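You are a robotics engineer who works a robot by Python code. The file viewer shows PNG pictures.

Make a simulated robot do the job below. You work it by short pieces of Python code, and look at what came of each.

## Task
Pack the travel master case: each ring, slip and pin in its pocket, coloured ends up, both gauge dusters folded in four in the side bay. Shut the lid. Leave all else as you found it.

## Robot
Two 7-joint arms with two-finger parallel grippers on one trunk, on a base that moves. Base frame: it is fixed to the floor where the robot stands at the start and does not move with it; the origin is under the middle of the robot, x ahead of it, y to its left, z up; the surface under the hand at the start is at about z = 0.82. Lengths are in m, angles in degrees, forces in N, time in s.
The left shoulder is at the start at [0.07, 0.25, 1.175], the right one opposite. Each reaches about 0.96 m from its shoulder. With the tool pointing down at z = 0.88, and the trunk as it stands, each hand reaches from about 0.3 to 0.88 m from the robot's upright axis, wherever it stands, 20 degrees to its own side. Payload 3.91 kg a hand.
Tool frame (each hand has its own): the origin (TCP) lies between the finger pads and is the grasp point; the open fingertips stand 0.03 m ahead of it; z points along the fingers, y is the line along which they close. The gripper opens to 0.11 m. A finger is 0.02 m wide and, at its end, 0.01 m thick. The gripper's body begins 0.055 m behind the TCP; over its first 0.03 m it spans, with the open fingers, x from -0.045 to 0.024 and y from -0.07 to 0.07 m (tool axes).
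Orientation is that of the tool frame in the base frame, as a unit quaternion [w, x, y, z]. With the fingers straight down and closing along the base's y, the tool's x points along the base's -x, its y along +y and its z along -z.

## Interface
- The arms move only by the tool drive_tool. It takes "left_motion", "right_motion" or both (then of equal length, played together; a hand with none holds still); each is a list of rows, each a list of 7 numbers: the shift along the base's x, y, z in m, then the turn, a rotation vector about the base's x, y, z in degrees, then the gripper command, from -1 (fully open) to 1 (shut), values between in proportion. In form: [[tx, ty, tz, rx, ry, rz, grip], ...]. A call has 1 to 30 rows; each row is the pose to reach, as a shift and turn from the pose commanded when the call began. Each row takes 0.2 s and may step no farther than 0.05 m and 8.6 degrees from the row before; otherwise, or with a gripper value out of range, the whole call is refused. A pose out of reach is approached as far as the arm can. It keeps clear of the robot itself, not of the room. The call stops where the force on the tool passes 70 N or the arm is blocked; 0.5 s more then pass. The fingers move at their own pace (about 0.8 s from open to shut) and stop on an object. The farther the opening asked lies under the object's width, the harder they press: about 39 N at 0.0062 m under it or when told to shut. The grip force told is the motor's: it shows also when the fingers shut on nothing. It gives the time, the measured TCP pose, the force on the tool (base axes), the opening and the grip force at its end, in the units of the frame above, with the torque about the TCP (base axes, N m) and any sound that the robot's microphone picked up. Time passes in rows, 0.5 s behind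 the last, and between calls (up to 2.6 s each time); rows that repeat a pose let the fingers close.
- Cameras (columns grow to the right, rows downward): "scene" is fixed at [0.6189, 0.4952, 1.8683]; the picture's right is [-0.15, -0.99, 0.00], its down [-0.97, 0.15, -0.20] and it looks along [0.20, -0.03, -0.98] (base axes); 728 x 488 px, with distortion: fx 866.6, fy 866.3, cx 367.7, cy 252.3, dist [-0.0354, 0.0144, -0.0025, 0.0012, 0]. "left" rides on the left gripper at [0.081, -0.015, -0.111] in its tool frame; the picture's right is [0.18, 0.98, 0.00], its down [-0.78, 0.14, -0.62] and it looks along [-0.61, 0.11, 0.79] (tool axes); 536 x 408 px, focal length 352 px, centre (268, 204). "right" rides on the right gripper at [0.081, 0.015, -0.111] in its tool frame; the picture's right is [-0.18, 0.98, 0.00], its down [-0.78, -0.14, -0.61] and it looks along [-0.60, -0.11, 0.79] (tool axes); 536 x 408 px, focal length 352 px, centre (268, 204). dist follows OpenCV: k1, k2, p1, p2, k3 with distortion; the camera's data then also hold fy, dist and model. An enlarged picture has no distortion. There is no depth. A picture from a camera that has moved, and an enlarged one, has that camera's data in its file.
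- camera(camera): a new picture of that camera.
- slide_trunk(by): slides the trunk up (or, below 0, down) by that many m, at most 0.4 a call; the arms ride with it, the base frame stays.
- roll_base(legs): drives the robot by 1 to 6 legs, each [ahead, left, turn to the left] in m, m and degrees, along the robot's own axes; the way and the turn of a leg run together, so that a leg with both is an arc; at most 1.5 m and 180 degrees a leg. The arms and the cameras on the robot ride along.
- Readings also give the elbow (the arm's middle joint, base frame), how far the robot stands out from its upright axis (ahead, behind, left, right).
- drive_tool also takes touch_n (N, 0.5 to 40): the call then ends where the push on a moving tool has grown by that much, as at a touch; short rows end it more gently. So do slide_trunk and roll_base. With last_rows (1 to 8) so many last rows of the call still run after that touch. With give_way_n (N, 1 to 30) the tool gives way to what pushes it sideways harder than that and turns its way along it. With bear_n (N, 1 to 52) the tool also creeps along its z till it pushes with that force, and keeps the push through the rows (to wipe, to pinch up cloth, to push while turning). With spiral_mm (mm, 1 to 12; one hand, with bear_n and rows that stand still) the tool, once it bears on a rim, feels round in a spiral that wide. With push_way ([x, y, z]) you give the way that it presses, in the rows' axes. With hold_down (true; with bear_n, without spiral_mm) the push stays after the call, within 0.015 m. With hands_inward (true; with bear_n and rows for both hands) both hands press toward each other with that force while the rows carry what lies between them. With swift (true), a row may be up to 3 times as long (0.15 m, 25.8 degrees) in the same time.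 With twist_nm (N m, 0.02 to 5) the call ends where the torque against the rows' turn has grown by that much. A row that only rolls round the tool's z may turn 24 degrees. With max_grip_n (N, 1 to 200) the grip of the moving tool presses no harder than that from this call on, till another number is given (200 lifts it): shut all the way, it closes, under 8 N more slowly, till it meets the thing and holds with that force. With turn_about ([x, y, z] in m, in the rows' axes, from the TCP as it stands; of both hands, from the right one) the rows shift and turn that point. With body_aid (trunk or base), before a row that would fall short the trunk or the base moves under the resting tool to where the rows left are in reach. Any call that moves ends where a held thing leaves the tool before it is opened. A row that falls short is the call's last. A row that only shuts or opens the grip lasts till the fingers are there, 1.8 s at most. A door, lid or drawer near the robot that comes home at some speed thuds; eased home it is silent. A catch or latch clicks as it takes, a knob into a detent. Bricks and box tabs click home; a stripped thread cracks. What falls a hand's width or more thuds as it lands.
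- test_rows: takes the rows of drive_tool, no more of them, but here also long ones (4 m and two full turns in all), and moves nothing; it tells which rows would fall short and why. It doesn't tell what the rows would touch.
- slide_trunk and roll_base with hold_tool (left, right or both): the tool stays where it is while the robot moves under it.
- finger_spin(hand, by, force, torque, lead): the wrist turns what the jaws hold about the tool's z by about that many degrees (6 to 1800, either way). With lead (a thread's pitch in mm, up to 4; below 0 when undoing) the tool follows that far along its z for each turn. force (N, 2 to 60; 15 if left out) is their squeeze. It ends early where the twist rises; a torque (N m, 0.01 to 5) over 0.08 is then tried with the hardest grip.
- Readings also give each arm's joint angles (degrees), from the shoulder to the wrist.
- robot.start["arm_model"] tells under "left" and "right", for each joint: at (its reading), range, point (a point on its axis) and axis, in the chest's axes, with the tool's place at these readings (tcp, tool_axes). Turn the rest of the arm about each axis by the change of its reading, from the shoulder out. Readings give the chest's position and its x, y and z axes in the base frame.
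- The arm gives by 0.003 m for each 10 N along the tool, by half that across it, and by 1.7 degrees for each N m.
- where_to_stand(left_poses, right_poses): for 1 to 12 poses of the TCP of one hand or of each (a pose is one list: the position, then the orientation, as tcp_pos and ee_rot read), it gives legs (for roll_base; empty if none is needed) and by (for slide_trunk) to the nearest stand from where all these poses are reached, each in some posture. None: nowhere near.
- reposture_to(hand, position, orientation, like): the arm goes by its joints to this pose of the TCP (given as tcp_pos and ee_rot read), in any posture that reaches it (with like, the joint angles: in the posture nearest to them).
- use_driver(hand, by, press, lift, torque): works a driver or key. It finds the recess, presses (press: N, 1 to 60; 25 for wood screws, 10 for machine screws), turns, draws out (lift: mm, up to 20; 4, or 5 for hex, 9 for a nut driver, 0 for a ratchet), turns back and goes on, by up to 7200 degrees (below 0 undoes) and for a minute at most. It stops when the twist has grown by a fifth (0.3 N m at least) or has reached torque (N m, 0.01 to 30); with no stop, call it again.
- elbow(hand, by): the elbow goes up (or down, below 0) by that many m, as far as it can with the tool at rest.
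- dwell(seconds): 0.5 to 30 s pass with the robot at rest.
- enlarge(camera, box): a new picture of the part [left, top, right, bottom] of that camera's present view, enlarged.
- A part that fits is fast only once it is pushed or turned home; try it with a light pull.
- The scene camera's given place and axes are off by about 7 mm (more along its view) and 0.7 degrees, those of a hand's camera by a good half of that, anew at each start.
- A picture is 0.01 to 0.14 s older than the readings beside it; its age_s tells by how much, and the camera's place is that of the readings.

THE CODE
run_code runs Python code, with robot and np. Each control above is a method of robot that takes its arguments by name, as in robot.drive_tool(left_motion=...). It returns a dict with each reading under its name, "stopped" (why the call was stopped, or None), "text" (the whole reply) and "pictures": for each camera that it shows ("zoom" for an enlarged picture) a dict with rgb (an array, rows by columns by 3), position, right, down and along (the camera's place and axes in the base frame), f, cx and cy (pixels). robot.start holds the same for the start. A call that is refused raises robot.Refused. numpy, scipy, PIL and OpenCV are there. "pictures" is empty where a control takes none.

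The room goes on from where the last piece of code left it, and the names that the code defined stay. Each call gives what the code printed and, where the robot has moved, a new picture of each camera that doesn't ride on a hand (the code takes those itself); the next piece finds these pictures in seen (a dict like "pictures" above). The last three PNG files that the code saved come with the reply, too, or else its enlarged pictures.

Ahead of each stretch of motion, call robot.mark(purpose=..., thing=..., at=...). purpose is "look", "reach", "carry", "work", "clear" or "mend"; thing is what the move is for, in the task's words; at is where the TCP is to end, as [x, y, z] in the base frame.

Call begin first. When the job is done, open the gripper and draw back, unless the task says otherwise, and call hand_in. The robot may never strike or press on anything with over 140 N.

Request:
begin()

```text
The code runs in /workdir/runs/start0.
t: 0.0
left_tcp_pos: [0.3297, 0.4764, 1.1394]
left_ee_rot: [0.003, 0.001, 1.0, 0.002]
left_force: [0.0, 0.0, 0.0]
left_torque: [0.0, 0.0, 0.0]
left_grip_width: 0.11
left_gripper_force: 0.1
left_joint angles: [-66.3, 83.2, 97.3, 128.2, 107.4, -115.3, 35.0]
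left_elbow: [0.044, 0.6499, 1.1659]
right_tcp_pos: [0.5802, 0.0139, 1.1901]
right_ee_rot: [0.001, 0.003, 1.0, 0.002]
right_force: [0.0, 0.0, 0.0]
right_torque: [0.0, 0.0, 0.0]
right_grip_width: 0.11
right_gripper_force: 0.0
right_joint angles: [113.2, 13.9, -91.4, 82.5, 111.8, -96.6, 70.1]
right_elbow: [0.4308, -0.3271, 1.329]
trunk travel left (down, up): [-0.61, 0.33]
robot x, y, heading: [0.0026, 0.0022, -0.1]
stands out: [0.63, 0.29, 0.72, 0.39]
chest position: [0.0035, 0.0021, 1.1744]
chest axes: [[1.0, -0.0001, -0.003], [0.0001, 1.0, -0.0018], [0.003, 0.0018, 1.0]]
at 0 s; pictures: scene
```

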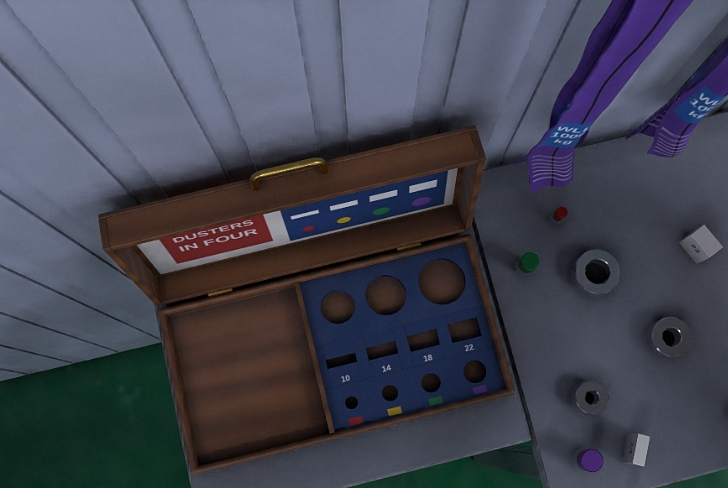

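```python
import numpy as np, cv2
from PIL import Image
print(robot.start.keys())
print(robot.start['arm_model'])
P={}
for c in ['scene','left','right']:
    r=robot.camera(camera=c)
    p=r['pictures'][c]
    P[c]=p
    print(c,{k:v for k,v in p.items() if k!='rgb'})
    Image.fromarray(p['rgb']).resize((p['rgb'].shape[1]*2,p['rgb'].shape[0]*2),Image.LANCZOS).save(f'{c}0.png')
print(r['text'])
```

```text
dict_keys(['stopped', 'text', 't', 'left_tcp_pos', 'left_ee_rot', 'left_force', 'left_torque', 'left_grip_width', 'left_gripper_force', 'left_joint angles', 'left_elbow', 'right_tcp_pos', 'right_ee_rot', 'right_force', 'right_torque', 'right_grip_width', 'right_gripper_force', 'right_joint angles', 'right_elbow', 'trunk travel left (down, up)', 'robot x, y, heading', 'stands out', 'chest position', 'chest axes', 'pictures', 'arm_model'])
{'left': {'at': [-66.3, 83.2, 97.31, 128.23, 107.43, -115.33, 34.97], 'range': [[-66.0, 170.0], [-23.0, 147.0], [-147.0, 147.0], [2.0, 144.0], [-164.0, 164.0], [-115.0, 115.0], [-172.0, 172.0]], 'point': [[0.0665, 0.1723, 0.0008], [0.0665, 0.2479, 0.001], [0.0535, 0.3671, -0.0046], [0.0401, 0.6475, -0.0072], [0.1358, 0.6026, 0.0497], [0.3206, 0.4711, 0.1587], [0.3212, 0.4715, 0.1037]], 'axis': [[0.0, -1.0, -0.0018], [0.4047, 0.0016, -0.9145], [0.1083, -0.993, 0.0462], [0.5169, 0.0166, -0.8559], [-0.7341, 0.5229, -0.4332], [-0.5749, -0.8181, -0.0131], [-0.0125, -0.0072, 0.9999]], 'slides': [False, False, False, False, False, False, False], 'tcp': [0.3229, 0.4724, -0.0312], 'tool_axes': [[-0.9999, 0.0024, -0.0125], [0.0023, 1.0, 0.0073], [0.0125, 0.0072, -0.9999]]}, 'right': {'at': [113.23, 13.91, -91.36, 82.53, 111.82, -96.56, 70.14], 'range': [[-66.0, 170.0], [-23.0, 147.0], [-147.0, 147.0], [2.0, 144.0], [-164.0, 164.0], [-115.0, 115.0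], [-172.0, 172.0]], 'point': [[0.0665, -0.1765, 0.0002], [0.0665, -0.2521, 0.0001], [0.1734, -0.281, 0.0463], [0.4274, -0.3291, 0.1556], [0.4852, -0.2262, 0.1778], [0.5717, 0.008, 0.2092], [0.572, 0.0085, 0.1542]], 'axis': [[0.0, -1.0, -0.0018], [0.3971, 0.0016, -0.9178], [0.8909, -0.241, 0.3851], [-0.3918, 0.0215, 0.9198], [0.3437, 0.9307, 0.1247], [0.9379, -0.3469, 0.0035], [0.007, 0.0087, -0.9999]], 'slides': [False, False, False, False, False, False, False], 'tcp': [0.573, 0.0097, 0.0192], 'tool_axes': [[-0.9999, 0.0075, -0.0069], [0.0075, 0.9999, 0.0088], [0.007, 0.0087, -0.9999]]}}
scene {'position': array([0.6189, 0.4952, 1.8683]), 'right': array([-0.1521, -0.9884,  0.    ]), 'down': array([-0.9688,  0.1491, -0.198 ]), 'along': array([ 0.1957, -0.0301, -0.9802]), 'f': 866.6, 'cx': 367.7, 'cy': 252.3, 'fy': 866.3, 'dist': array([-0.0354,  0.0144, -0.0025,  0.0012,  0.    ]), 'model': 'radial', 'age_s': 0.047}
left {'position': array([0.2484, 0.4615, 1.2494]), 'right': array([-0.1764,  0.9843,  0.001 ]), 'down': array([0.7729, 0.1379, 0.6193]), 'along': array([ 0.6094,  0.11  , -0.7851]), 'f': 352.4, 'cx': 268.0, 'cy': 204.0, 'age_s': 0.029}
right {'position': array([0.4998, 0.0289, 1.3001]), 'right': array([0.1852, 0.9827, 0.003 ]), 'down': array([ 0.775 , -0.1478,  0.6144]), 'along': array([ 0.6043, -0.1115, -0.789 ]), 'f': 352.4, 'cx': 268.0, 'cy': 204.0, 'age_s': 0.03}
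taken
at 0 s; pictures: scene0.png, left0.png, right0.png
```

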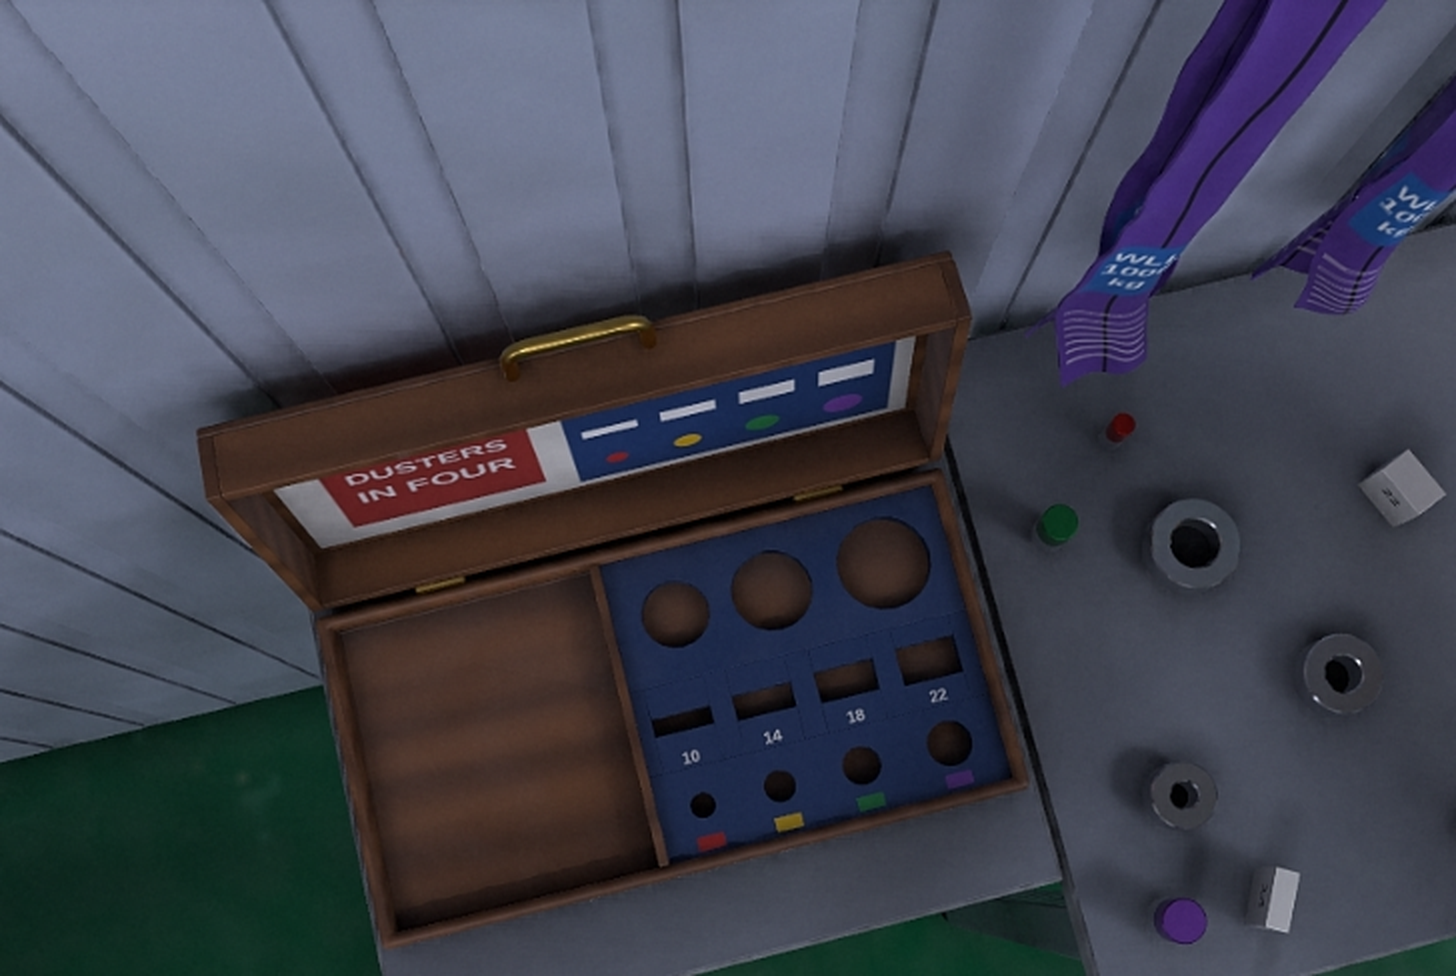

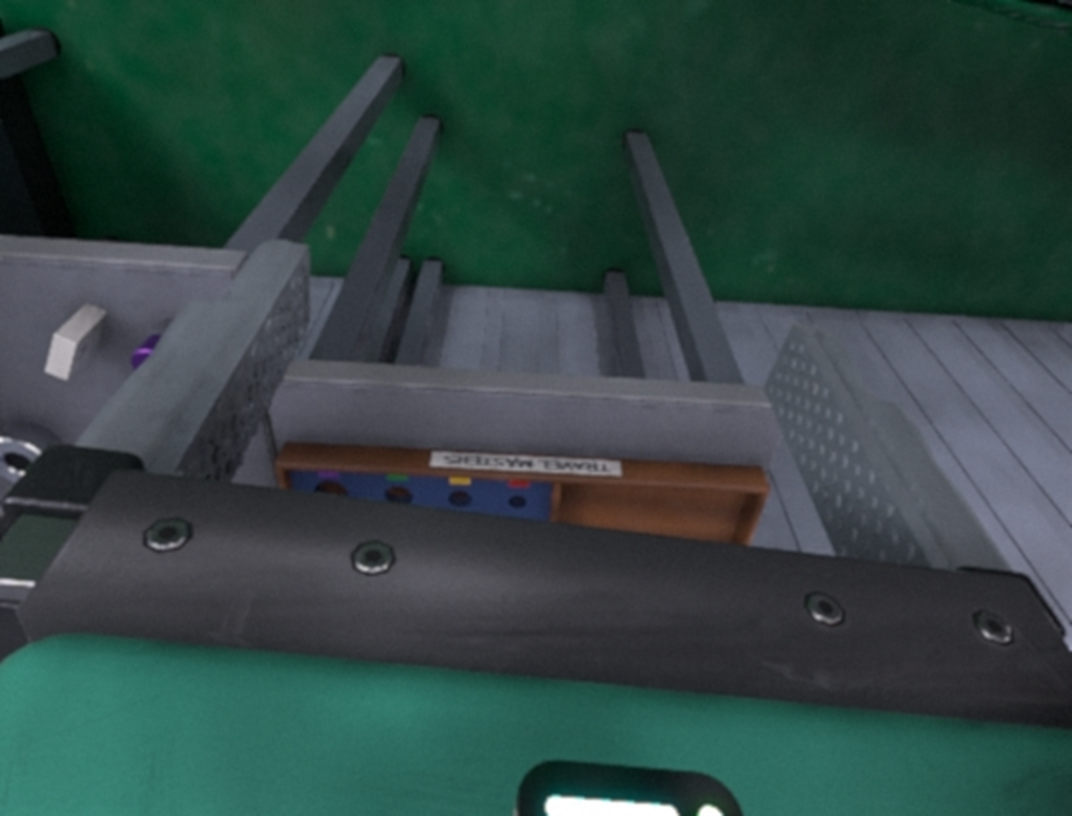

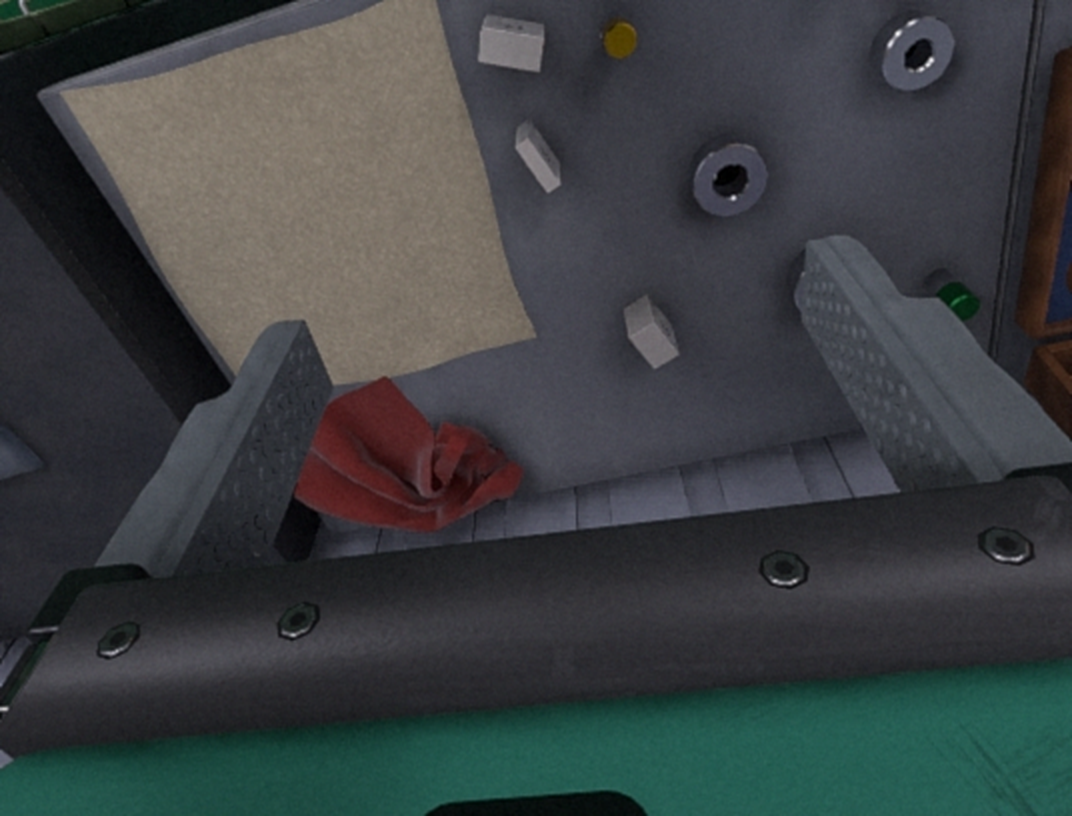

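```python
def gam(rgb,g=0.7):
    return (255*(rgb/255.)**g).astype(np.uint8)
def zoom(cam,box,name,g=0.7):
    r=robot.enlarge(camera=cam,box=box)
    p=r['pictures']['zoom']
    Image.fromarray(gam(p['rgb'],g)).save(name)
    return p
def ray(p,u,v):
    if 'dist' in p and p.get('dist') is not None and np.any(np.array(p['dist'])!=0):
        K=np.array([[p['f'],0,p['cx']],[0,p.get('fy',p['f']),p['cy']],[0,0,1]])
        x,y=cv2.undistortPoints(np.array([[[u,v]]],float),K,np.array(p['dist']))[0,0]
    else:
        x=(u-p['cx'])/p['f']; y=(v-p['cy'])/p.get('fy',p['f'])
    d=np.array(p['along'])+x*np.array(p['right'])+y*np.array(p['down'])
    return np.array(p['position']),d/np.linalg.norm(d)
def onz(p,u,v,z):
    o,d=ray(p,u,v); return o+d*(z-o[2])/d[2]
def proj(p,X):
    X=np.atleast_2d(X)-np.array(p['position'])
    z=X@np.array(p['along']); x=X@np.array(p['right'])/z; y=X@np.array(p['down'])/z
    if 'dist' in p and p.get('dist') is not None:
        k1,k2,p1,p2,k3=p['dist']; r2=x*x+y*y; c=1+k1*r2+k2*r2*r2+k3*r2**3
        x,y=x*c+2*p1*x*y+p2*(r2+2*x*x), y*c+p1*(r2+2*y*y)+2*p2*x*y
    return np.stack([p['cx']+p['f']*x,p['cy']+p.get('fy',p['f'])*y],1)
def tri(obs):
    A=np.zeros((3,3));b=np.zeros(3)
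    for p,u,v in obs:
        o,d=ray(p,u,v);M=np.eye(3)-np.outer(d,d);A+=M;b+=M@o
    X=np.linalg.solve(A,b)
    res=[np.linalg.norm(np.cross(X-ray(p,u,v)[0],ray(p,u,v)[1])) for p,u,v in obs]
    return X,res
z1=zoom('scene',[280,230,530,445],'z1.png')
z2=zoom('scene',[500,180,728,488],'z2.png')
z3=zoom('right',[0,0,290,280],'z3.png')
print({k:v for k,v in z1.items() if k!='rgb'}, z1['rgb'].shape, z2['rgb'].shape, z3['rgb'].shape)
```

```text
{'position': array([0.6189, 0.4952, 1.8683]), 'right': array([-0.1521, -0.9884,  0.    ]), 'down': array([-0.9688,  0.1491, -0.198 ]), 'along': array([ 0.1957, -0.0301, -0.9802]), 'f': 1947.8, 'cx': 279.8, 'cy': 49.9, 'age_s': 0.047} (485, 728, 3) (485, 728, 3) (408, 536, 3)
at 0 s; pictures: z1.png, z2.png, z3.png
```

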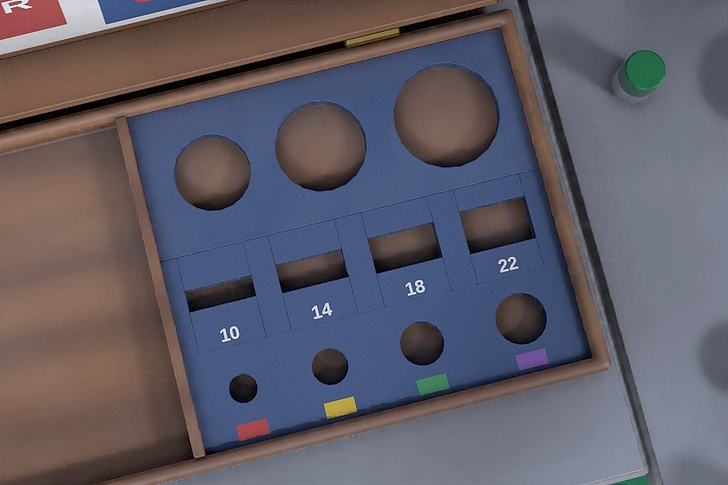

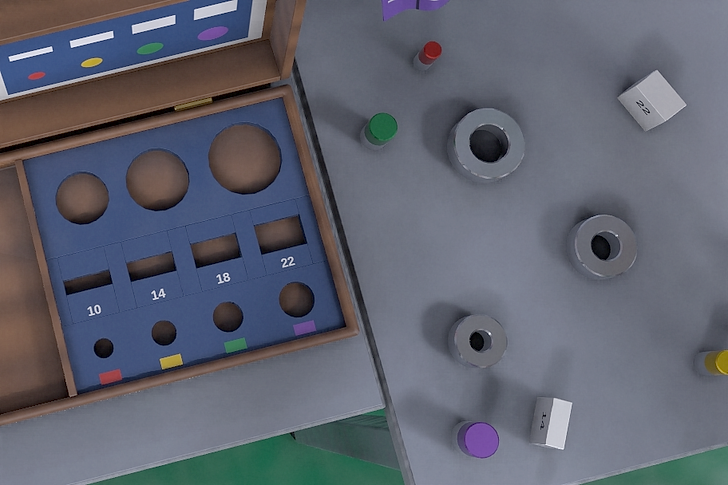

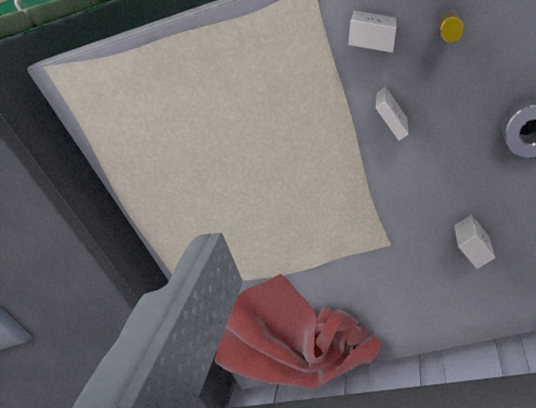

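```python
z1=zoom('right',[0,130,200,330],'z1.png',0.6)
z2=zoom('right',[130,160,290,280],'z2.png')
z3=zoom('scene',[90,120,500,320],'z3.png')
p=P['right']
for n,(u,v) in dict(c1=(31,47),c2=(267,168),c3=(165,192),tab=(20,47),tab2=(112,197),t3=(430,216),red=(210,230),blue=(8,228),t4=(90,210)).items():
    print(n,onz(p,u,v,0.82).round(3))
```

```text
c1 [ 0.56 -0.29  0.82]
c2 [ 0.795 -0.027  0.82 ]
c3 [ 0.81  -0.204  0.82 ]
tab [ 0.558 -0.303  0.82 ]
tab2 [ 0.803 -0.296  0.82 ]
t3 [0.948 0.239 0.82 ]
red [ 0.907 -0.154  0.82 ]
blue [ 0.833 -0.513  0.82 ]
t4 [ 0.822 -0.347  0.82 ]
at 0 s; pictures: z1.png, z2.png, z3.png
```

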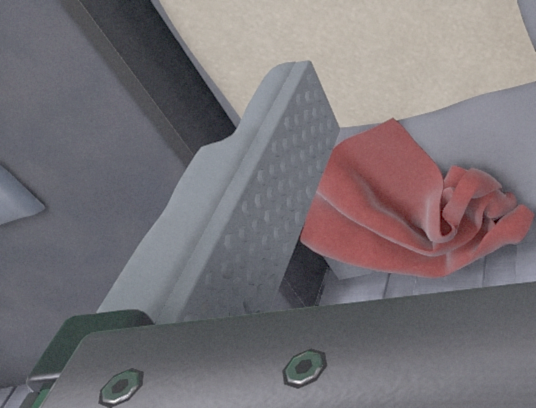

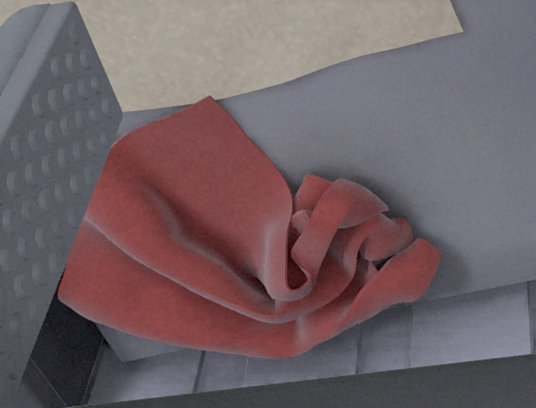

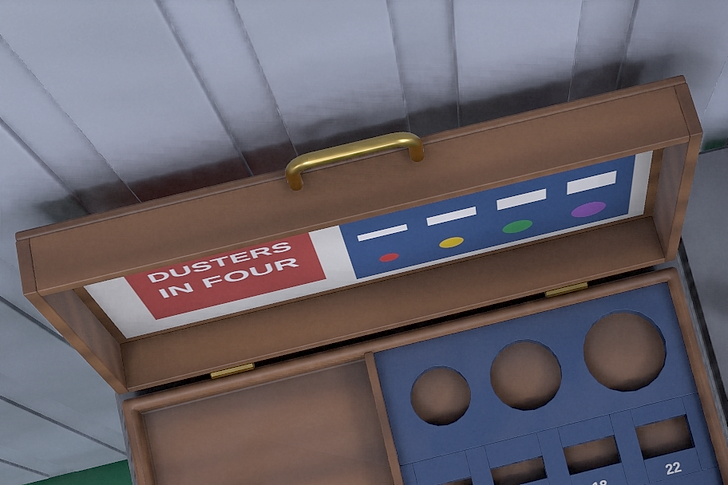

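```python
z1=zoom('right',[0,0,130,100],'z1.png',0.7)
z2=zoom('right',[200,0,340,110],'z2.png')
z3=zoom('left',[0,100,400,300],'z3.png')
```

```text
at 0 s; pictures: z1.png, z2.png, z3.png
```

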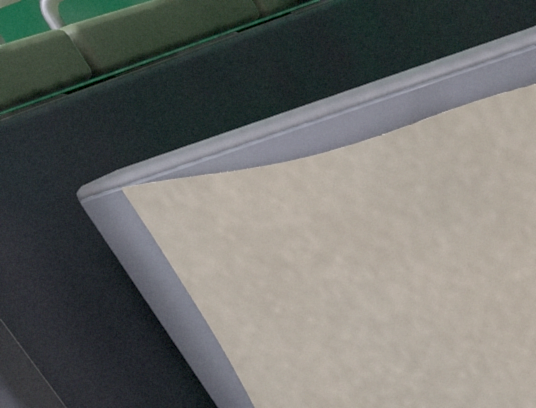

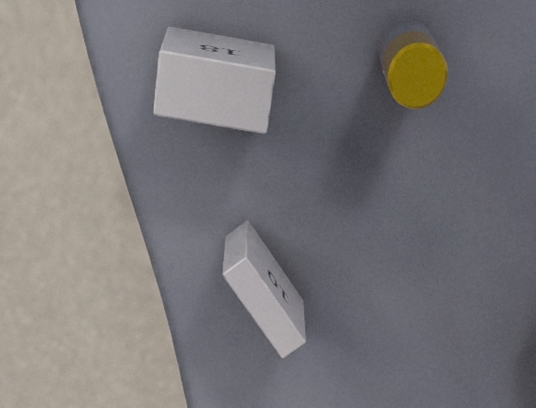

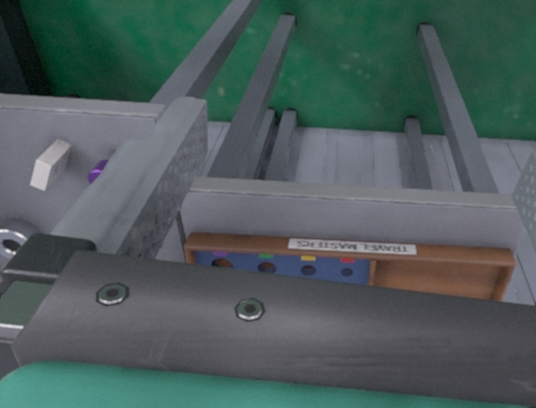

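```python
def zc(cam,u,v,k=6):
    W,H=(728,488) if cam=='scene' else (536,408)
    w,h=W/k/2,H/k/2
    u=min(max(u,w),W-w); v=min(max(v,h),H-h)
    r=robot.enlarge(camera=cam,box=[int(round(u-w)),int(round(v-h)),int(round(u+w)),int(round(v+h))])
    return r['pictures']['zoom']
def grid(p,step=50,g=0.7,scale=1):
    im=gam(p['rgb'],g).copy()
    if scale!=1: im=cv2.resize(im,None,fx=scale,fy=scale,interpolation=cv2.INTER_CUBIC)
    H,W=p['rgb'].shape[:2]
    for x in range(0,W,step):
        cv2.line(im,(int(x*scale),0),(int(x*scale),6),(255,255,0),1); cv2.putText(im,str(x),(int(x*scale)+1,16),0,0.35,(255,255,0),1)
    for y in range(0,H,step):
        cv2.line(im,(0,int(y*scale)),(6,int(y*scale)),(255,255,0),1); cv2.putText(im,str(y),(8,int(y*scale)+4),0,0.35,(255,255,0),1)
    return im
def save(im,n): Image.fromarray(im).save(n)
S={}
S['a']=zc('scene',565,245); S['b']=zc('scene',668,250); S['c']=zc('scene',668,335); S['d']=zc('scene',615,430,5)
save(np.vstack([np.hstack([grid(S['a']),grid(S['b'])]),np.hstack([grid(S['c']),grid(S['d'])])]),'m1.png')
R={}
R['a']=zc('right',275,45,4);R['b']=zc('right',345,125,4);R['c']=zc('right',460,40,4);R['d']=zc('right',460,140,4)
save(np.vstack([np.hstack([grid(R['a']),grid(R['b'])]),np.hstack([grid(R['c']),grid(R['d'])])]),'m2.png')
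print([v['rgb'].shape for v in S.values()],[v['rgb'].shape for v in R.values()])
```

```text
[(485, 728, 3), (485, 728, 3), (485, 728, 3), (485, 728, 3)] [(408, 536, 3), (408, 536, 3), (408, 536, 3), (408, 536, 3)]
at 0 s; pictures: m1.png, m2.png
```

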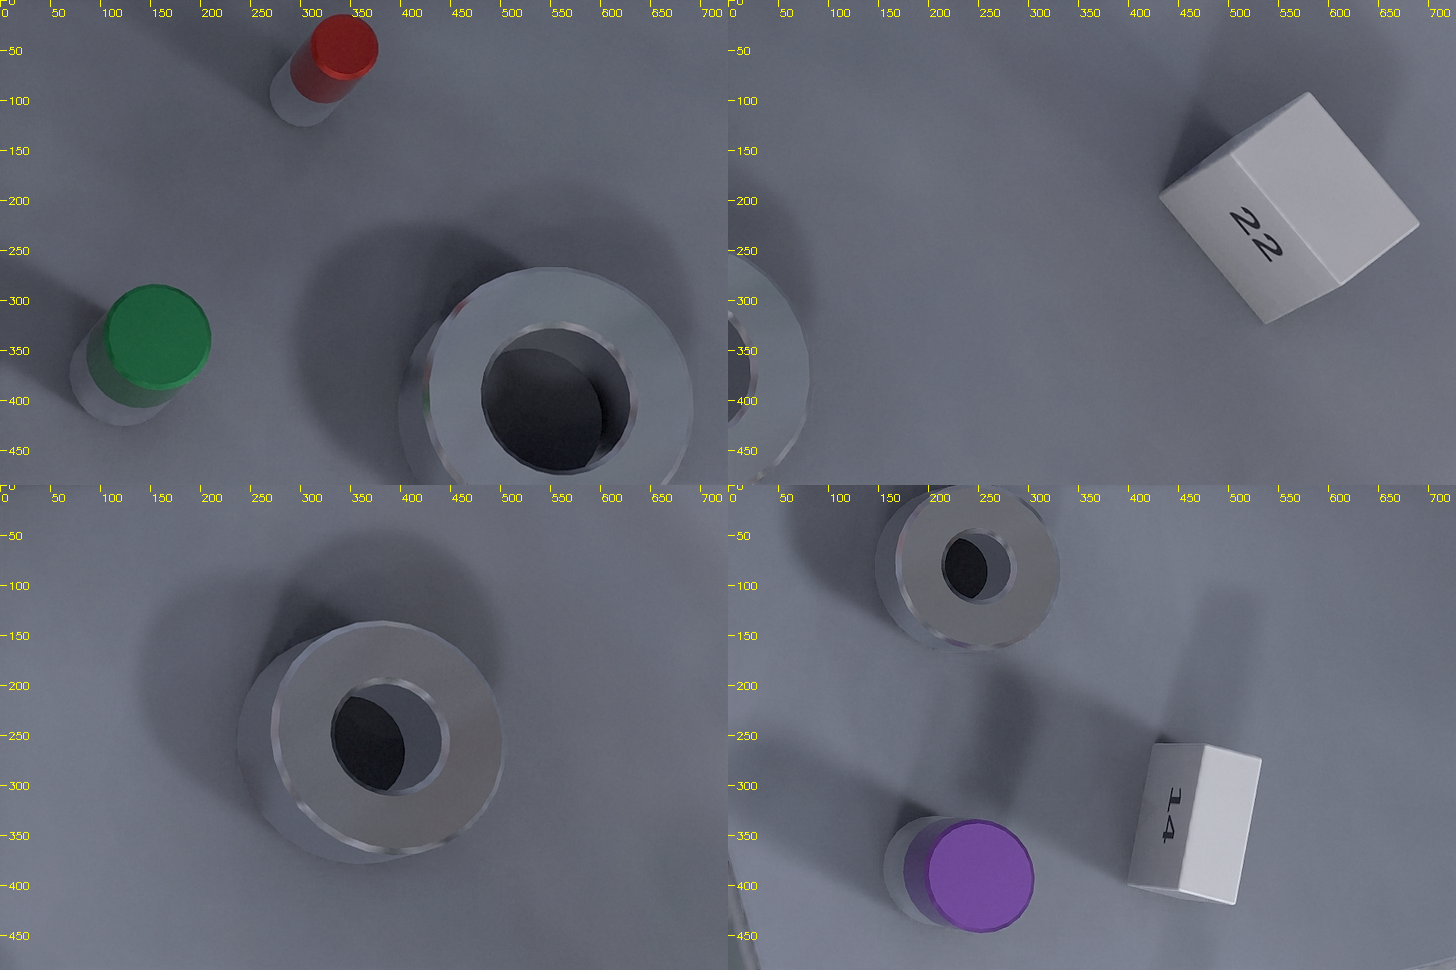

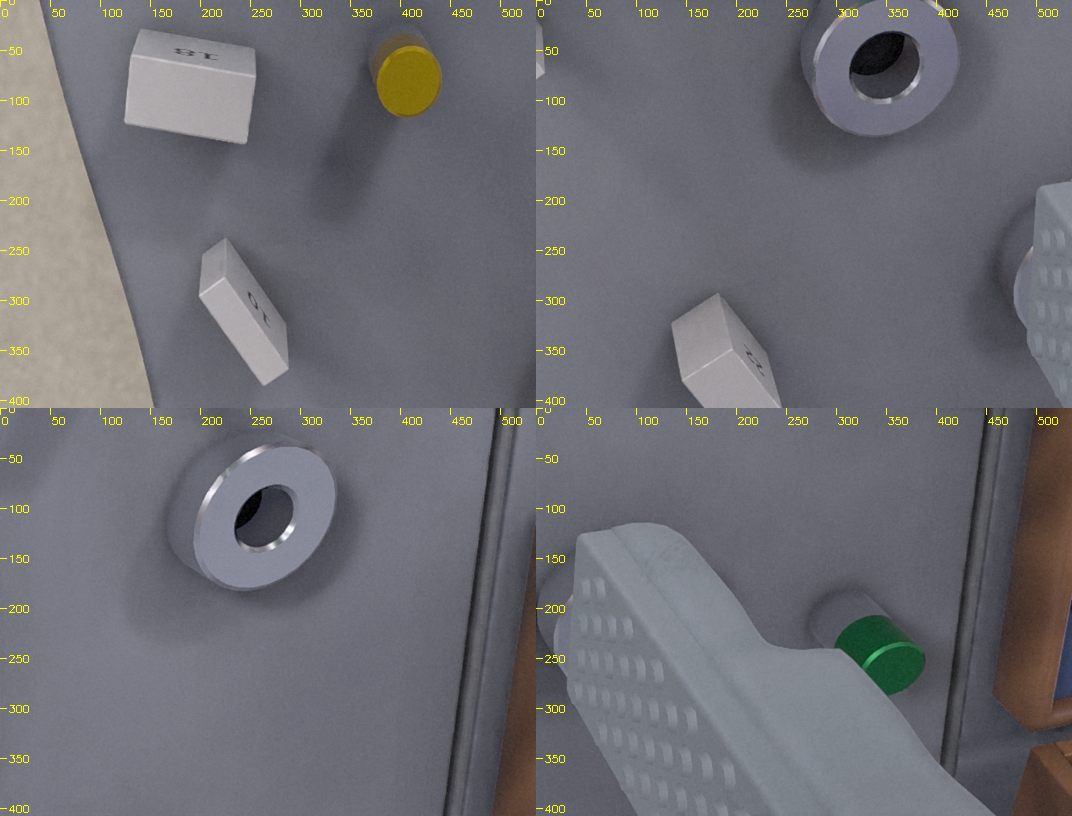

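```python
np.set_printoptions(precision=4,suppress=True,linewidth=160)
print('green',tri([(S['a'],158,335),(R['d'],360,259)]))
print('midring',tri([(S['c'],389,252),(R['b'],349,66)]))
print('smallring',tri([(S['d'],251,81),(R['c'],265,109)]))
print('22 corner',tri([(S['b'],613,284),(R['b'],196,350)]))
print('22 bottom',tri([(S['b'],538,323),(R['b'],182,294)]))
for z in (0.82,):
    print('22 bottom',onz(S['b'],538,323,z),onz(S['b'],432,196,z),onz(R['b'],182,294,z),onz(R['b'],136,323,z))
S['p1']=zc('scene',365,395);S['p2']=zc('scene',455,380);S['p3']=zc('scene',365,300);S['p4']=zc('scene',445,300)
save(np.vstack([np.hstack([grid(S['p3']),grid(S['p4'])]),np.hstack([grid(S['p1']),grid(S['p2'])])]),'m1.png')
L={}
L['a']=zc('left',200,240,4);L['b']=zc('left',330,240,4);L['c']=zc('left',60,190,4)
save(np.vstack([np.hstack([grid(L['a']),grid(L['b'])]),np.hstack([grid(L['c']),grid(L['c'])*0])]),'m2.png')
```

```text
green (array([0.7834, 0.2757, 0.881 ]), [np.float64(0.007235746966687156), np.float64(0.007235746966687011)])
midring (array([0.6727, 0.1246, 0.8626]), [np.float64(0.00782118387363015), np.float64(0.007821183873630132)])
smallring (array([0.6194, 0.2311, 0.8594]), [np.float64(0.008025233783462635), np.float64(0.008025233783462522)])
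22 corner (array([0.7543, 0.0676, 0.8844]), [np.float64(0.007385469724390066), np.float64(0.007385469724390059)])
22 bottom (array([0.7542, 0.0678, 0.8452]), [np.float64(0.00759657749069596), np.float64(0.007596577490695962)])
22 bottom [0.7518 0.0633 0.82  ] [0.7817 0.0792 0.82  ] [0.7754 0.0651 0.82  ] [0.7848 0.0464 0.82  ]
at 0 s; pictures: m1.png, m2.png
```

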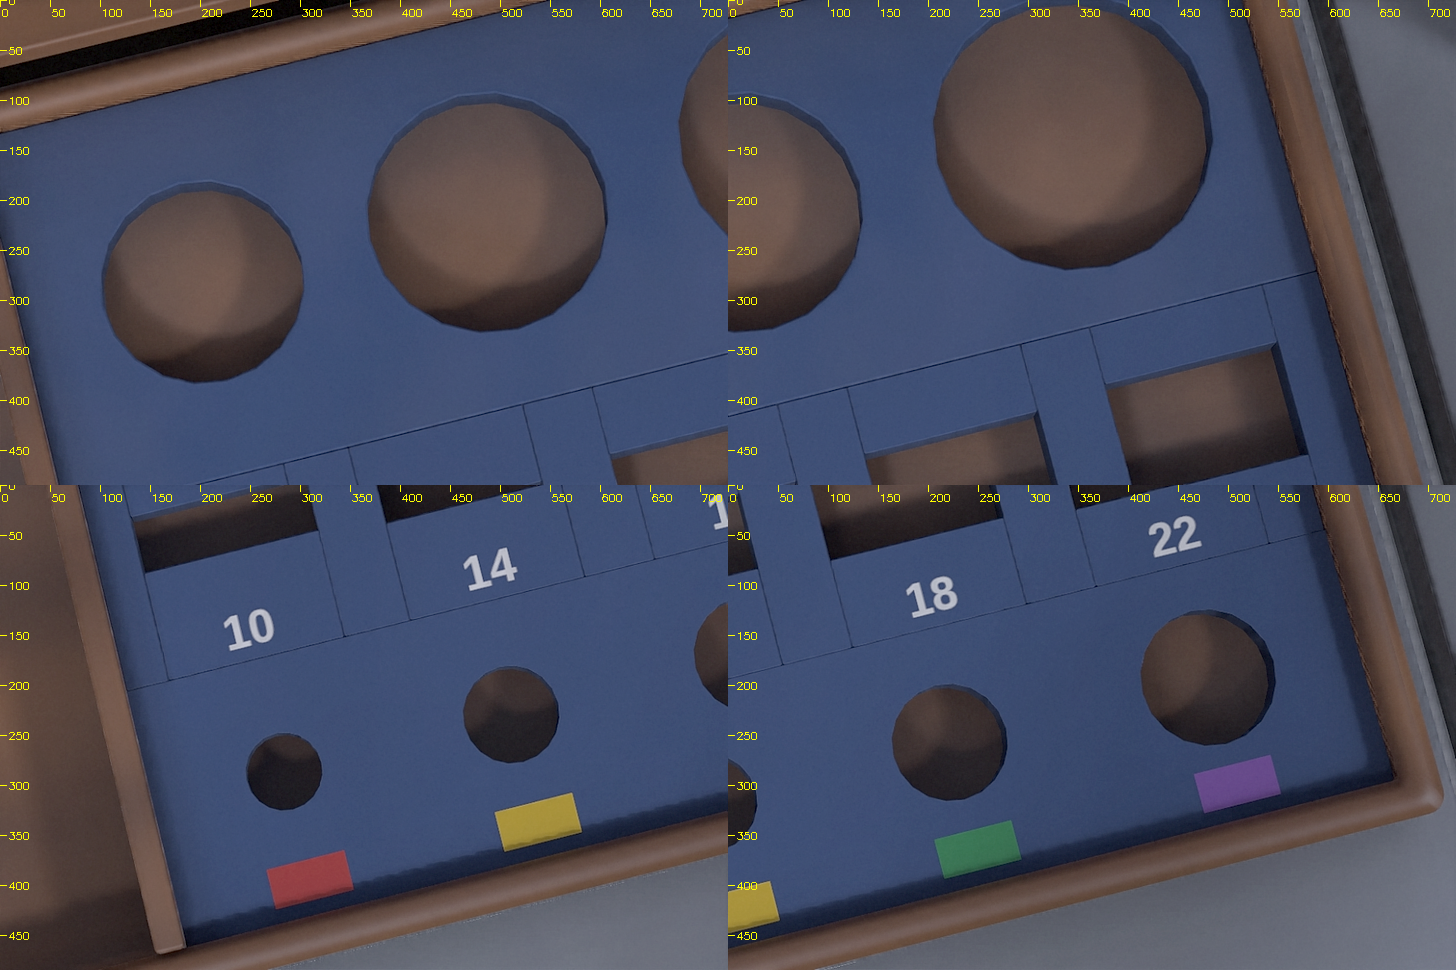

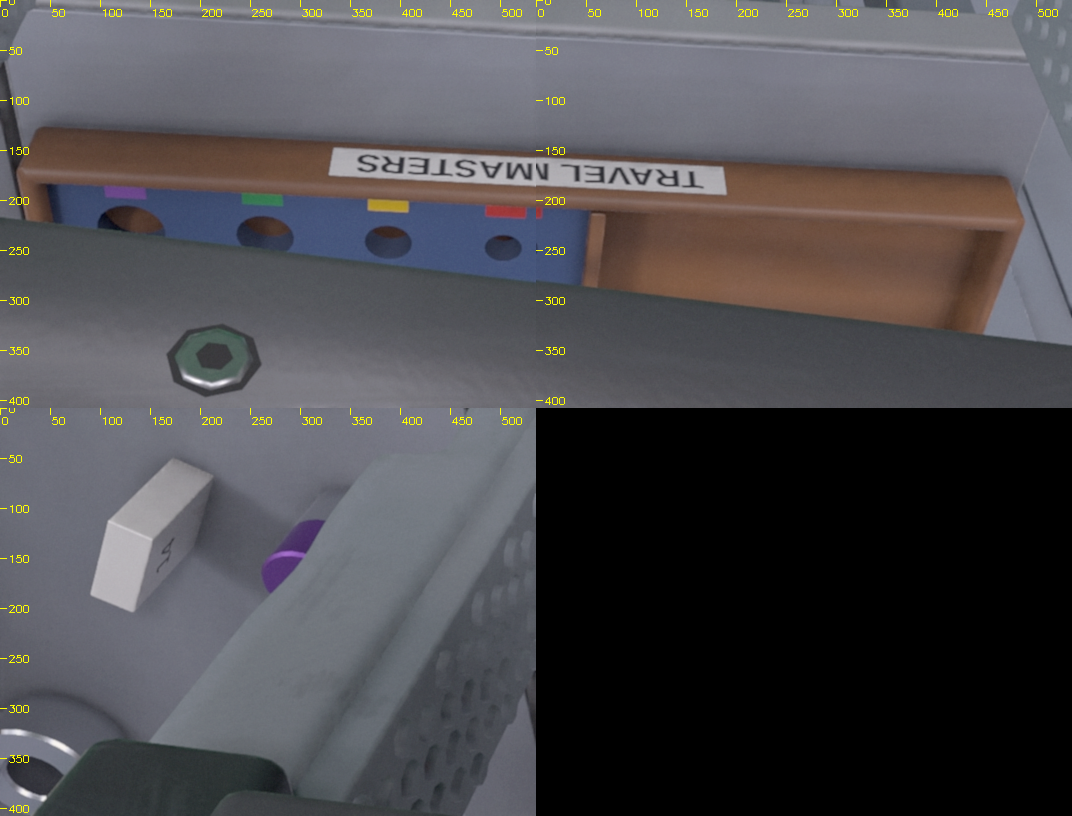

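```python
from scipy.spatial.transform import Rotation as Rot
from scipy.optimize import least_squares
def q2R(q): return Rot.from_quat([q[1],q[2],q[3],q[0]]).as_matrix()
def R2q(Rm):
    q=Rot.from_matrix(Rm).as_quat(); return [q[3],q[0],q[1],q[2]]
for k in S: S[k]['cam']='scene'
for k in R: R[k]['cam']='right'
for k in L: L[k]['cam']='left'
for k in P: P[k]['cam']=k
CORR={'scene':np.zeros(6),'left':np.zeros(6),'right':np.zeros(6)}
def corr(p,c=None,e=None):
    """camera with mounting correction (in camera axes) applied"""
    if c is None: c=CORR[p['cam']]
    M=np.stack([p['right'],p['down'],p['along']],1)
    U,_,Vt=np.linalg.svd(M);M=U@Vt
    q=dict(p); q['position']=np.array(p['position'])+M@c[:3]
    M2=M@Rot.from_rotvec(c[3:]).as_matrix()
    if e is not None:
        q['position']=q['position']+e[:3]
        if len(e)>3: M2=Rot.from_rotvec(e[3:]).as_matrix()@M2
    q['right'],q['down'],q['along']=M2.T
    return q
OBS={
 'green':[(S['a'],158,335),(R['d'],360,259)],
 'midring':[(S['c'],389,252),(R['b'],349,66)],
 'smallring':[(S['d'],251,81),(R['c'],265,109)],
 's22t':[(S['b'],613,284),(R['b'],196,350)],
 's22b':[(S['b'],538,323),(R['b'],182,294)],
 'hred':[(S['p1'],284,287),(L['a'],503,248)],
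 'hyel':[(S['p1'],511,230),(L['a'],388,242)],
 's14t1':[(S['d'],507,420),(L['c'],108,112)],
 's14t2':[(S['d'],451,406),(L['c'],152,131)],
 's14t3':[(S['d'],477,259),(L['c'],134,204)],
 's14t4':[(S['d'],534,274),(L['c'],91,187)],
 's14b2':[(S['d'],401,399),(L['c'],213,68)],
}
names=list(OBS)
X0=np.array([tri(OBS[n])[0] for n in names])
def res(x):
    c={'scene':x[:6],'left':x[6:12],'right':x[12:18]}
    X=x[18:].reshape(-1,3); r=[]
    for n,Xi in zip(names,X):
        for p,u,v in OBS[n]:
            r+=list((proj(corr(p,c[p['cam']]),Xi)[0]-[u,v])/2.)
        if n in('s22b','s14b2'): r.append((Xi[2]-0.82)/0.005)
    r+=list(x[:3]/[.005,.005,.01])+list(x[3:6]/0.008)
    for o in(6,12): r+=list(x[o:o+3]/0.004)+list(x[o+3:o+6]/0.005)
    return np.array(r)
s=least_squares(res,np.r_[np.zeros(18),X0.ravel()],x_scale=0.01)
print(s.cost,s.x[:18].reshape(3,6))
for n,a,b in zip(names,s.x[18:].reshape(-1,3),X0): print(n,a,b)
CORR={'scene':s.x[:6],'left':s.x[6:12],'right':s.x[12:18]}
sc=corr(P['scene'])
for n,(u,v) in dict(FL=(193,472),FR=(514,392),BR=(472,235),BL=(158,310)).items(): print(n,onz(sc,u,v,0.85))
for z in (1.0,1.02,1.04,1.06,1.08):
    a,b=onz(sc,104,250,z),onz(sc,486,160,z);print(z,a,b,np.linalg.norm(a-b))
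```

```text
3.988154615986849 [[-0.0029 -0.0035 -0.0084  0.01   -0.0057 -0.0067]
 [-0.0028 -0.0015 -0.0001  0.001  -0.0032  0.0015]
 [ 0.0012 -0.0032  0.0013  0.0028  0.0005  0.0006]]
green [0.7958 0.2812 0.8665] [0.7834 0.2757 0.881 ]
midring [0.6832 0.1257 0.8453] [0.6727 0.1246 0.8626]
smallring [0.6269 0.2345 0.8474] [0.6194 0.2311 0.8594]
s22t [0.7693 0.0667 0.8628] [0.7543 0.0676 0.8844]
s22b [0.7694 0.0668 0.8218] [0.7542 0.0678 0.8452]
hred [0.6626 0.5157 0.8416] [0.6483 0.5141 0.8582]
hyel [0.6672 0.469  0.8417] [0.6527 0.4688 0.8583]
s14t1 [0.5415 0.1946 0.8621] [0.531  0.2027 0.8777]
s14t2 [0.5466 0.2069 0.8623] [0.5358 0.2147 0.8779]
s14t3 [0.5786 0.194  0.8621] [0.5671 0.2021 0.8775]
s14t4 [0.5734 0.1817 0.8625] [0.562  0.1901 0.8779]
s14b2 [0.547  0.2069 0.8214] [0.5358 0.2151 0.8392]
FL [0.6096 0.7082 0.85  ]
FR [0.6467 0.325  0.85  ]
BR [0.8405 0.342  0.85  ]
BL [0.8041 0.7299 0.85  ]
1.0 [0.8482 0.7459 1.    ] [0.8866 0.3363 1.    ] 0.41142527098857756
1.02 [0.843  0.7402 1.02  ] [0.8806 0.34   1.02  ] 0.40204564532628007
1.04 [0.8378 0.7346 1.04  ] [0.8745 0.3436 1.04  ] 0.3926660196639827
1.06 [0.8327 0.7289 1.06  ] [0.8685 0.3473 1.06  ] 0.38328639400168535
1.08 [0.8275 0.7233 1.08  ] [0.8624 0.351  1.08  ] 0.37390676833938796
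at 0 s; pictures: none, as the robot has not moved
```

```python
S['p5']=zc('scene',400,345,4);S['big']=zc('scene',597,272,6)
for k in S: S[k]['cam']='scene'
save(np.vstack([grid(S['p5']),grid(S['big'])]),'m1.png')
zt=0.8416
def circ(p,l,r,t,b,z):
    pc=corr(p);c=onz(pc,(l+r)/2,(t+b)/2,z)
    d=np.linalg.norm(onz(pc,l,(t+b)/2,z)-onz(pc,r,(t+b)/2,z));return c,round(d,4)
print('ring pockets',circ(S['p3'],101,305,180,383,zt),circ(S['p3'],368,608,92,332,zt),circ(S['p4'],205,485,-8,270,zt))
print('pin holes',circ(S['p1'],246,322,248,325,zt),circ(S['p1'],463,560,181,278,zt),circ(S['p2'],164,280,199,316,zt),circ(S['p2'],413,548,125,260,zt))
print('pins',circ(S['a'],311,378,14,80,.8665),circ(S['a'],106,212,284,389,.8665),circ(S['d'],200,307,334,448,.8665),circ(R['a'],377,441,46,117,.8665))
print('rings',circ(S['d'],168,333,-4,166,.846),circ(S['c'],272,505,135,371,.846),circ(S['a'],423,694,266,535,.846))
print('18',[onz(corr(R['a']),u,v,.862) for u,v in [(133,55),(256,74),(247,143),(125,123)]])
print('10',[onz(corr(R['a']),u,v,.862) for u,v in [(199,294),(223,277),(289,368),(264,385)]])
print('22',[onz(corr(S['b']),u,v,.862) for u,v in [(503,153),(580,92),(692,224),(613,284)]])
def down_R(yaw,tilt=0):
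    R0=np.array([[-1,0,0],[0,1,0],[0,0,-1.]])
    return Rot.from_euler('z',yaw,degrees=True).as_matrix()@R0
def pose(p,yaw): return list(map(float,p))+list(map(float,R2q(down_R(yaw))))
print(robot.where_to_stand(left_poses=[pose([.85,.24,.88],0),pose([.79,.4,.88],0),pose([.78,.53,.88],0),pose([.77,.05,.88],0),pose([.56,-.02,.88],0),pose([.7,.62,.88],0),pose([.85,.53,1.1],0)])['text'])
pr=corr(P['right'])
for z in (0,0.2,0.4): print(z,onz(pr,20,12,z),onz(pr,90,0,z),onz(corr(P['left']),490,5,z))
```

```text
ring pockets (array([0.7783, 0.5158, 0.8416]), np.float64(0.0417)) (array([0.7841, 0.4561, 0.8416]), np.float64(0.0491)) (array([0.7909, 0.3865, 0.8416]), np.float64(0.0575))
pin holes (array([0.6627, 0.5157, 0.8416]), np.float64(0.0152)) (array([0.6673, 0.4688, 0.8416]), np.float64(0.0195)) (array([0.6722, 0.4191, 0.8416]), np.float64(0.0234)) (array([0.6774, 0.3654, 0.8416]), np.float64(0.0272))
pins (array([0.8493, 0.2326, 0.8665]), np.float64(0.0137)) (array([0.7955, 0.281 , 0.8665]), np.float64(0.0214)) (array([0.5569, 0.2529, 0.8665]), np.float64(0.0249)) (array([0.5837, 0.0633, 0.8665]), np.float64(0.0176))
rings (array([0.6269, 0.2343, 0.846 ]), np.float64(0.0397)) (array([0.6831, 0.1261, 0.846 ]), np.float64(0.0473)) (array([0.7739, 0.1981, 0.846 ]), np.float64(0.0555))
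18 [array([ 0.5639, -0.0103,  0.862 ]), array([0.5748, 0.0221, 0.862 ]), array([0.5917, 0.0164, 0.862 ]), array([ 0.5802, -0.0165,  0.862 ])]
10 [array([ 0.6306, -0.0056,  0.862 ]), array([0.627 , 0.0025, 0.862 ]), array([0.6582, 0.0175, 0.862 ]), array([0.6621, 0.0088, 0.862 ])]
22 [array([0.7993, 0.0824, 0.862 ]), array([0.8096, 0.064 , 0.862 ]), array([0.7792, 0.0477, 0.862 ]), array([0.7694, 0.0664, 0.862 ])]
legs: [[0.225, 0.075, 0.0]]
by: 0.0
0 [ 0.5544 -0.7997  0.    ] [ 0.5651 -0.5586  0.    ] [0.3171 1.1733 0.    ]
0.2 [ 0.5457 -0.6717  0.2   ] [ 0.5548 -0.4678  0.2   ] [0.3059 1.0588 0.2   ]
0.4 [ 0.5371 -0.5437  0.4   ] [ 0.5445 -0.377   0.4   ] [0.2948 0.9443 0.4   ]
at 0 s; pictures: scene, m1.png
```

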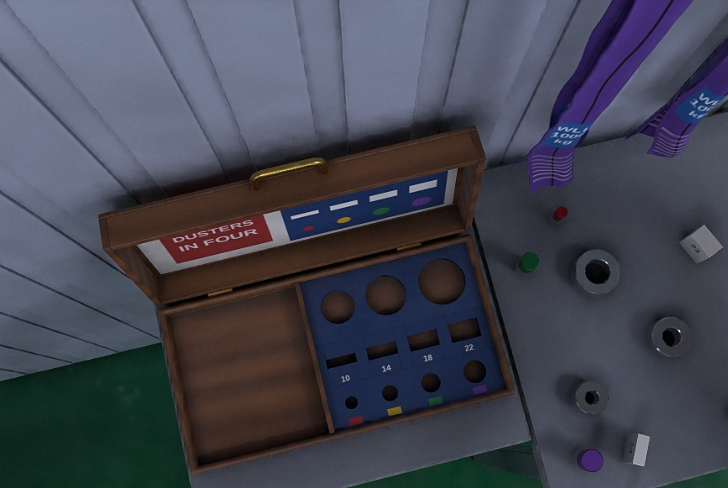

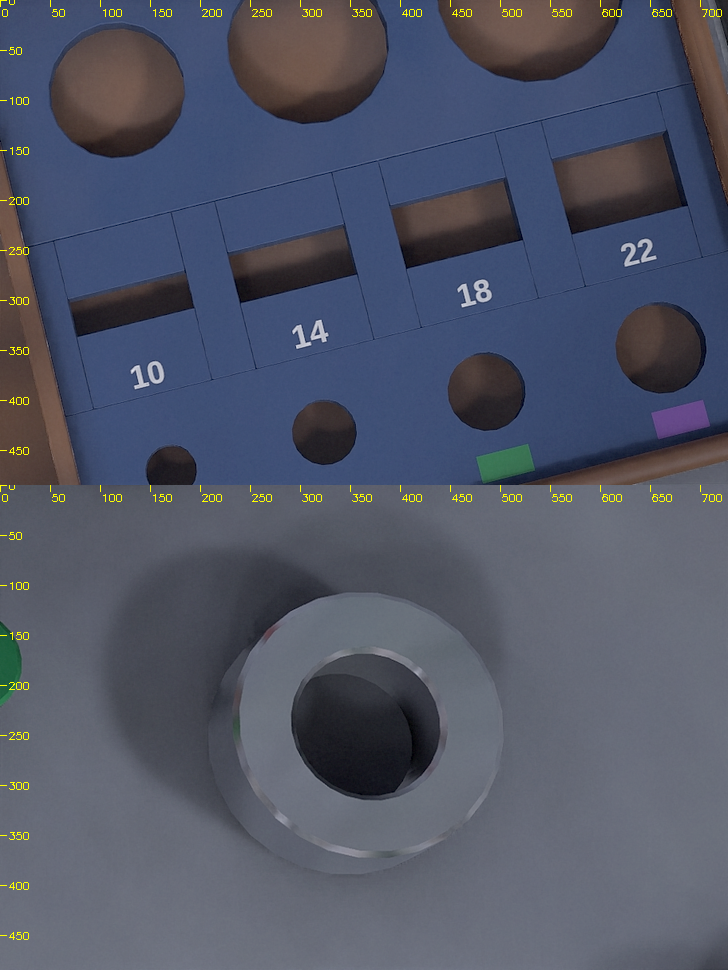

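```python
from scipy.spatial.transform import Slerp
ST=dict(robot.start)
GR={'left':-1.,'right':-1.}
def upd(r):
    for k,v in r.items():
        if k not in('pictures','text'): ST[k]=v
    return r
def cur(h): return np.array(ST[h+'_tcp_pos'],float),q2R(ST[h+'_ee_rot'])
def g_of(w): return float(np.clip(1-2*w/0.11,-1,1))
def yaw_of(Rm): return np.degrees(np.arctan2(-Rm[0,1],Rm[1,1]))
def path(h,wps,step=0.04,rstep=7.5,blend=0.03,n=None,ease=True,start=None):
    """wps: list of (pos,R or None,grip or None). returns dense poses sampled to rows"""
    p0,R0=cur(h) if start is None else start
    Ps=[p0];Rs=[R0];Gs=[GR[h]]
    for w in wps:
        Ps.append(np.array(w[0],float));Rs.append(Rs[-1] if len(w)<2 or w[1] is None else w[1]);Gs.append(Gs[-1] if len(w)<3 or w[2] is None else w[2])
    T=[0]
    for i in range(1,len(Ps)):
        a=np.degrees(Rot.from_matrix(Rs[i]@Rs[i-1].T).magnitude())
        st=wps[i-1][3] if len(wps[i-1])>3 else step
        T.append(T[-1]+max(np.linalg.norm(Ps[i]-Ps[i-1])/st,a/rstep,1e-3))
    T=np.array(T);tot=T[-1]
    sl=Slerp(T,Rot.from_matrix(np.array(Rs)));Ps=np.array(Ps)
    if n is None: n=int(np.ceil(tot+(1.5 if ease else 0)))
    n=max(n,1)
    w=np.ones(n)
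    if ease and n>=4: w[0]=0.5;w[-1]=0.35;w[-2]=0.75
    t=np.cumsum(w);t=t/t[-1]*tot;t[-1]=tot
    out=[]
    for k,ti in enumerate(t):
        hw=min(0.6,ti,tot-ti) if blend else 0
        tt=np.linspace(ti-hw,ti+hw,9)
        p=np.stack([np.interp(tt,T,Ps[:,j]) for j in range(3)],1).mean(0)
        out.append((p,sl(min(ti,tot)).as_matrix(),float(np.interp(ti,T,Gs))))
    return out
def rows_of(h,poses):
    p0,R0=cur(h)
    return [[*map(float,(p-p0)),*map(float,Rot.from_matrix(Rm@R0.T).as_rotvec(degrees=True)),float(g)] for p,Rm,g in poses]
def show(r,h):
    for k in ([h] if isinstance(h,str) else h):
        p,Rm=cur(k)
        print(k,'pos',p,'yaw %.1f'%yaw_of(Rm),'z',Rm[:,2].round(3),'F',ST[k+'_force'],'T',ST[k+'_torque'],'w',ST[k+'_grip_width'],'gf',ST[k+'_gripper_force'],'q',ST[k+'_joint angles'])
    if r.get('stopped'): print('STOPPED:',r['stopped'])
    for line in r['text'].split('\n'):
        if not any(line.startswith(s) for s in('left_','right_','t:','trunk travel','robot x','stands out','chest')): print('  >',line)
def go(h,wps,test=False,quiet=False,kw=None,**pk):
    rows=rows_of(h,path(h,wps,**pk))
    if test:
        r=robot.test_rows(**{h+'_motion':rows});print(len(rows),r['text']);return r
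    r=upd(robot.drive_tool(**{h+'_motion':rows},**(kw or {})));GR[h]=rows[-1][6]
    if not quiet: show(r,h)
    return r
def pic(h):
    r=robot.camera(camera=h);p=r['pictures'][h];p['cam']=h
    if h!='scene': p['tcp'],p['R']=cur(h)
    return p
def zp(h,u,v,k):
    p=zc(h,u,v,k);p['cam']=h
    if h!='scene': p['tcp'],p['R']=cur(h)
    return p
def zat(h,X,k):
    p=pic(h);u,v=proj(corr(p),X)[0];return zp(h,u,v,k)
tgt=[0.52,-0.22,1.19]
go('right',[(tgt,down_R(-45))],test=True)
robot.mark(purpose='look',thing='gauge dusters',at=tgt)
r=go('right',[(tgt,down_R(-45))])
R1=pic('right');save(grid(R1,scale=2),'r.png')
```

```text
8 every row is in reach
right pos [ 0.5186 -0.2211  1.1905] yaw -45.0 z [ 0.001  0.002 -1.   ] F [-0.1, 0.1, -0.3] T [-0.03, -0.01, -0.01] w 0.11 gf 0.0 q [120.1, 47.2, -96.6, 106.8, 114.1, -98.7, 105.4]
  > right joints allow a turn about the tool's z of: [70.0, -280.0]
at 3 s; pictures: scene, r.png
```

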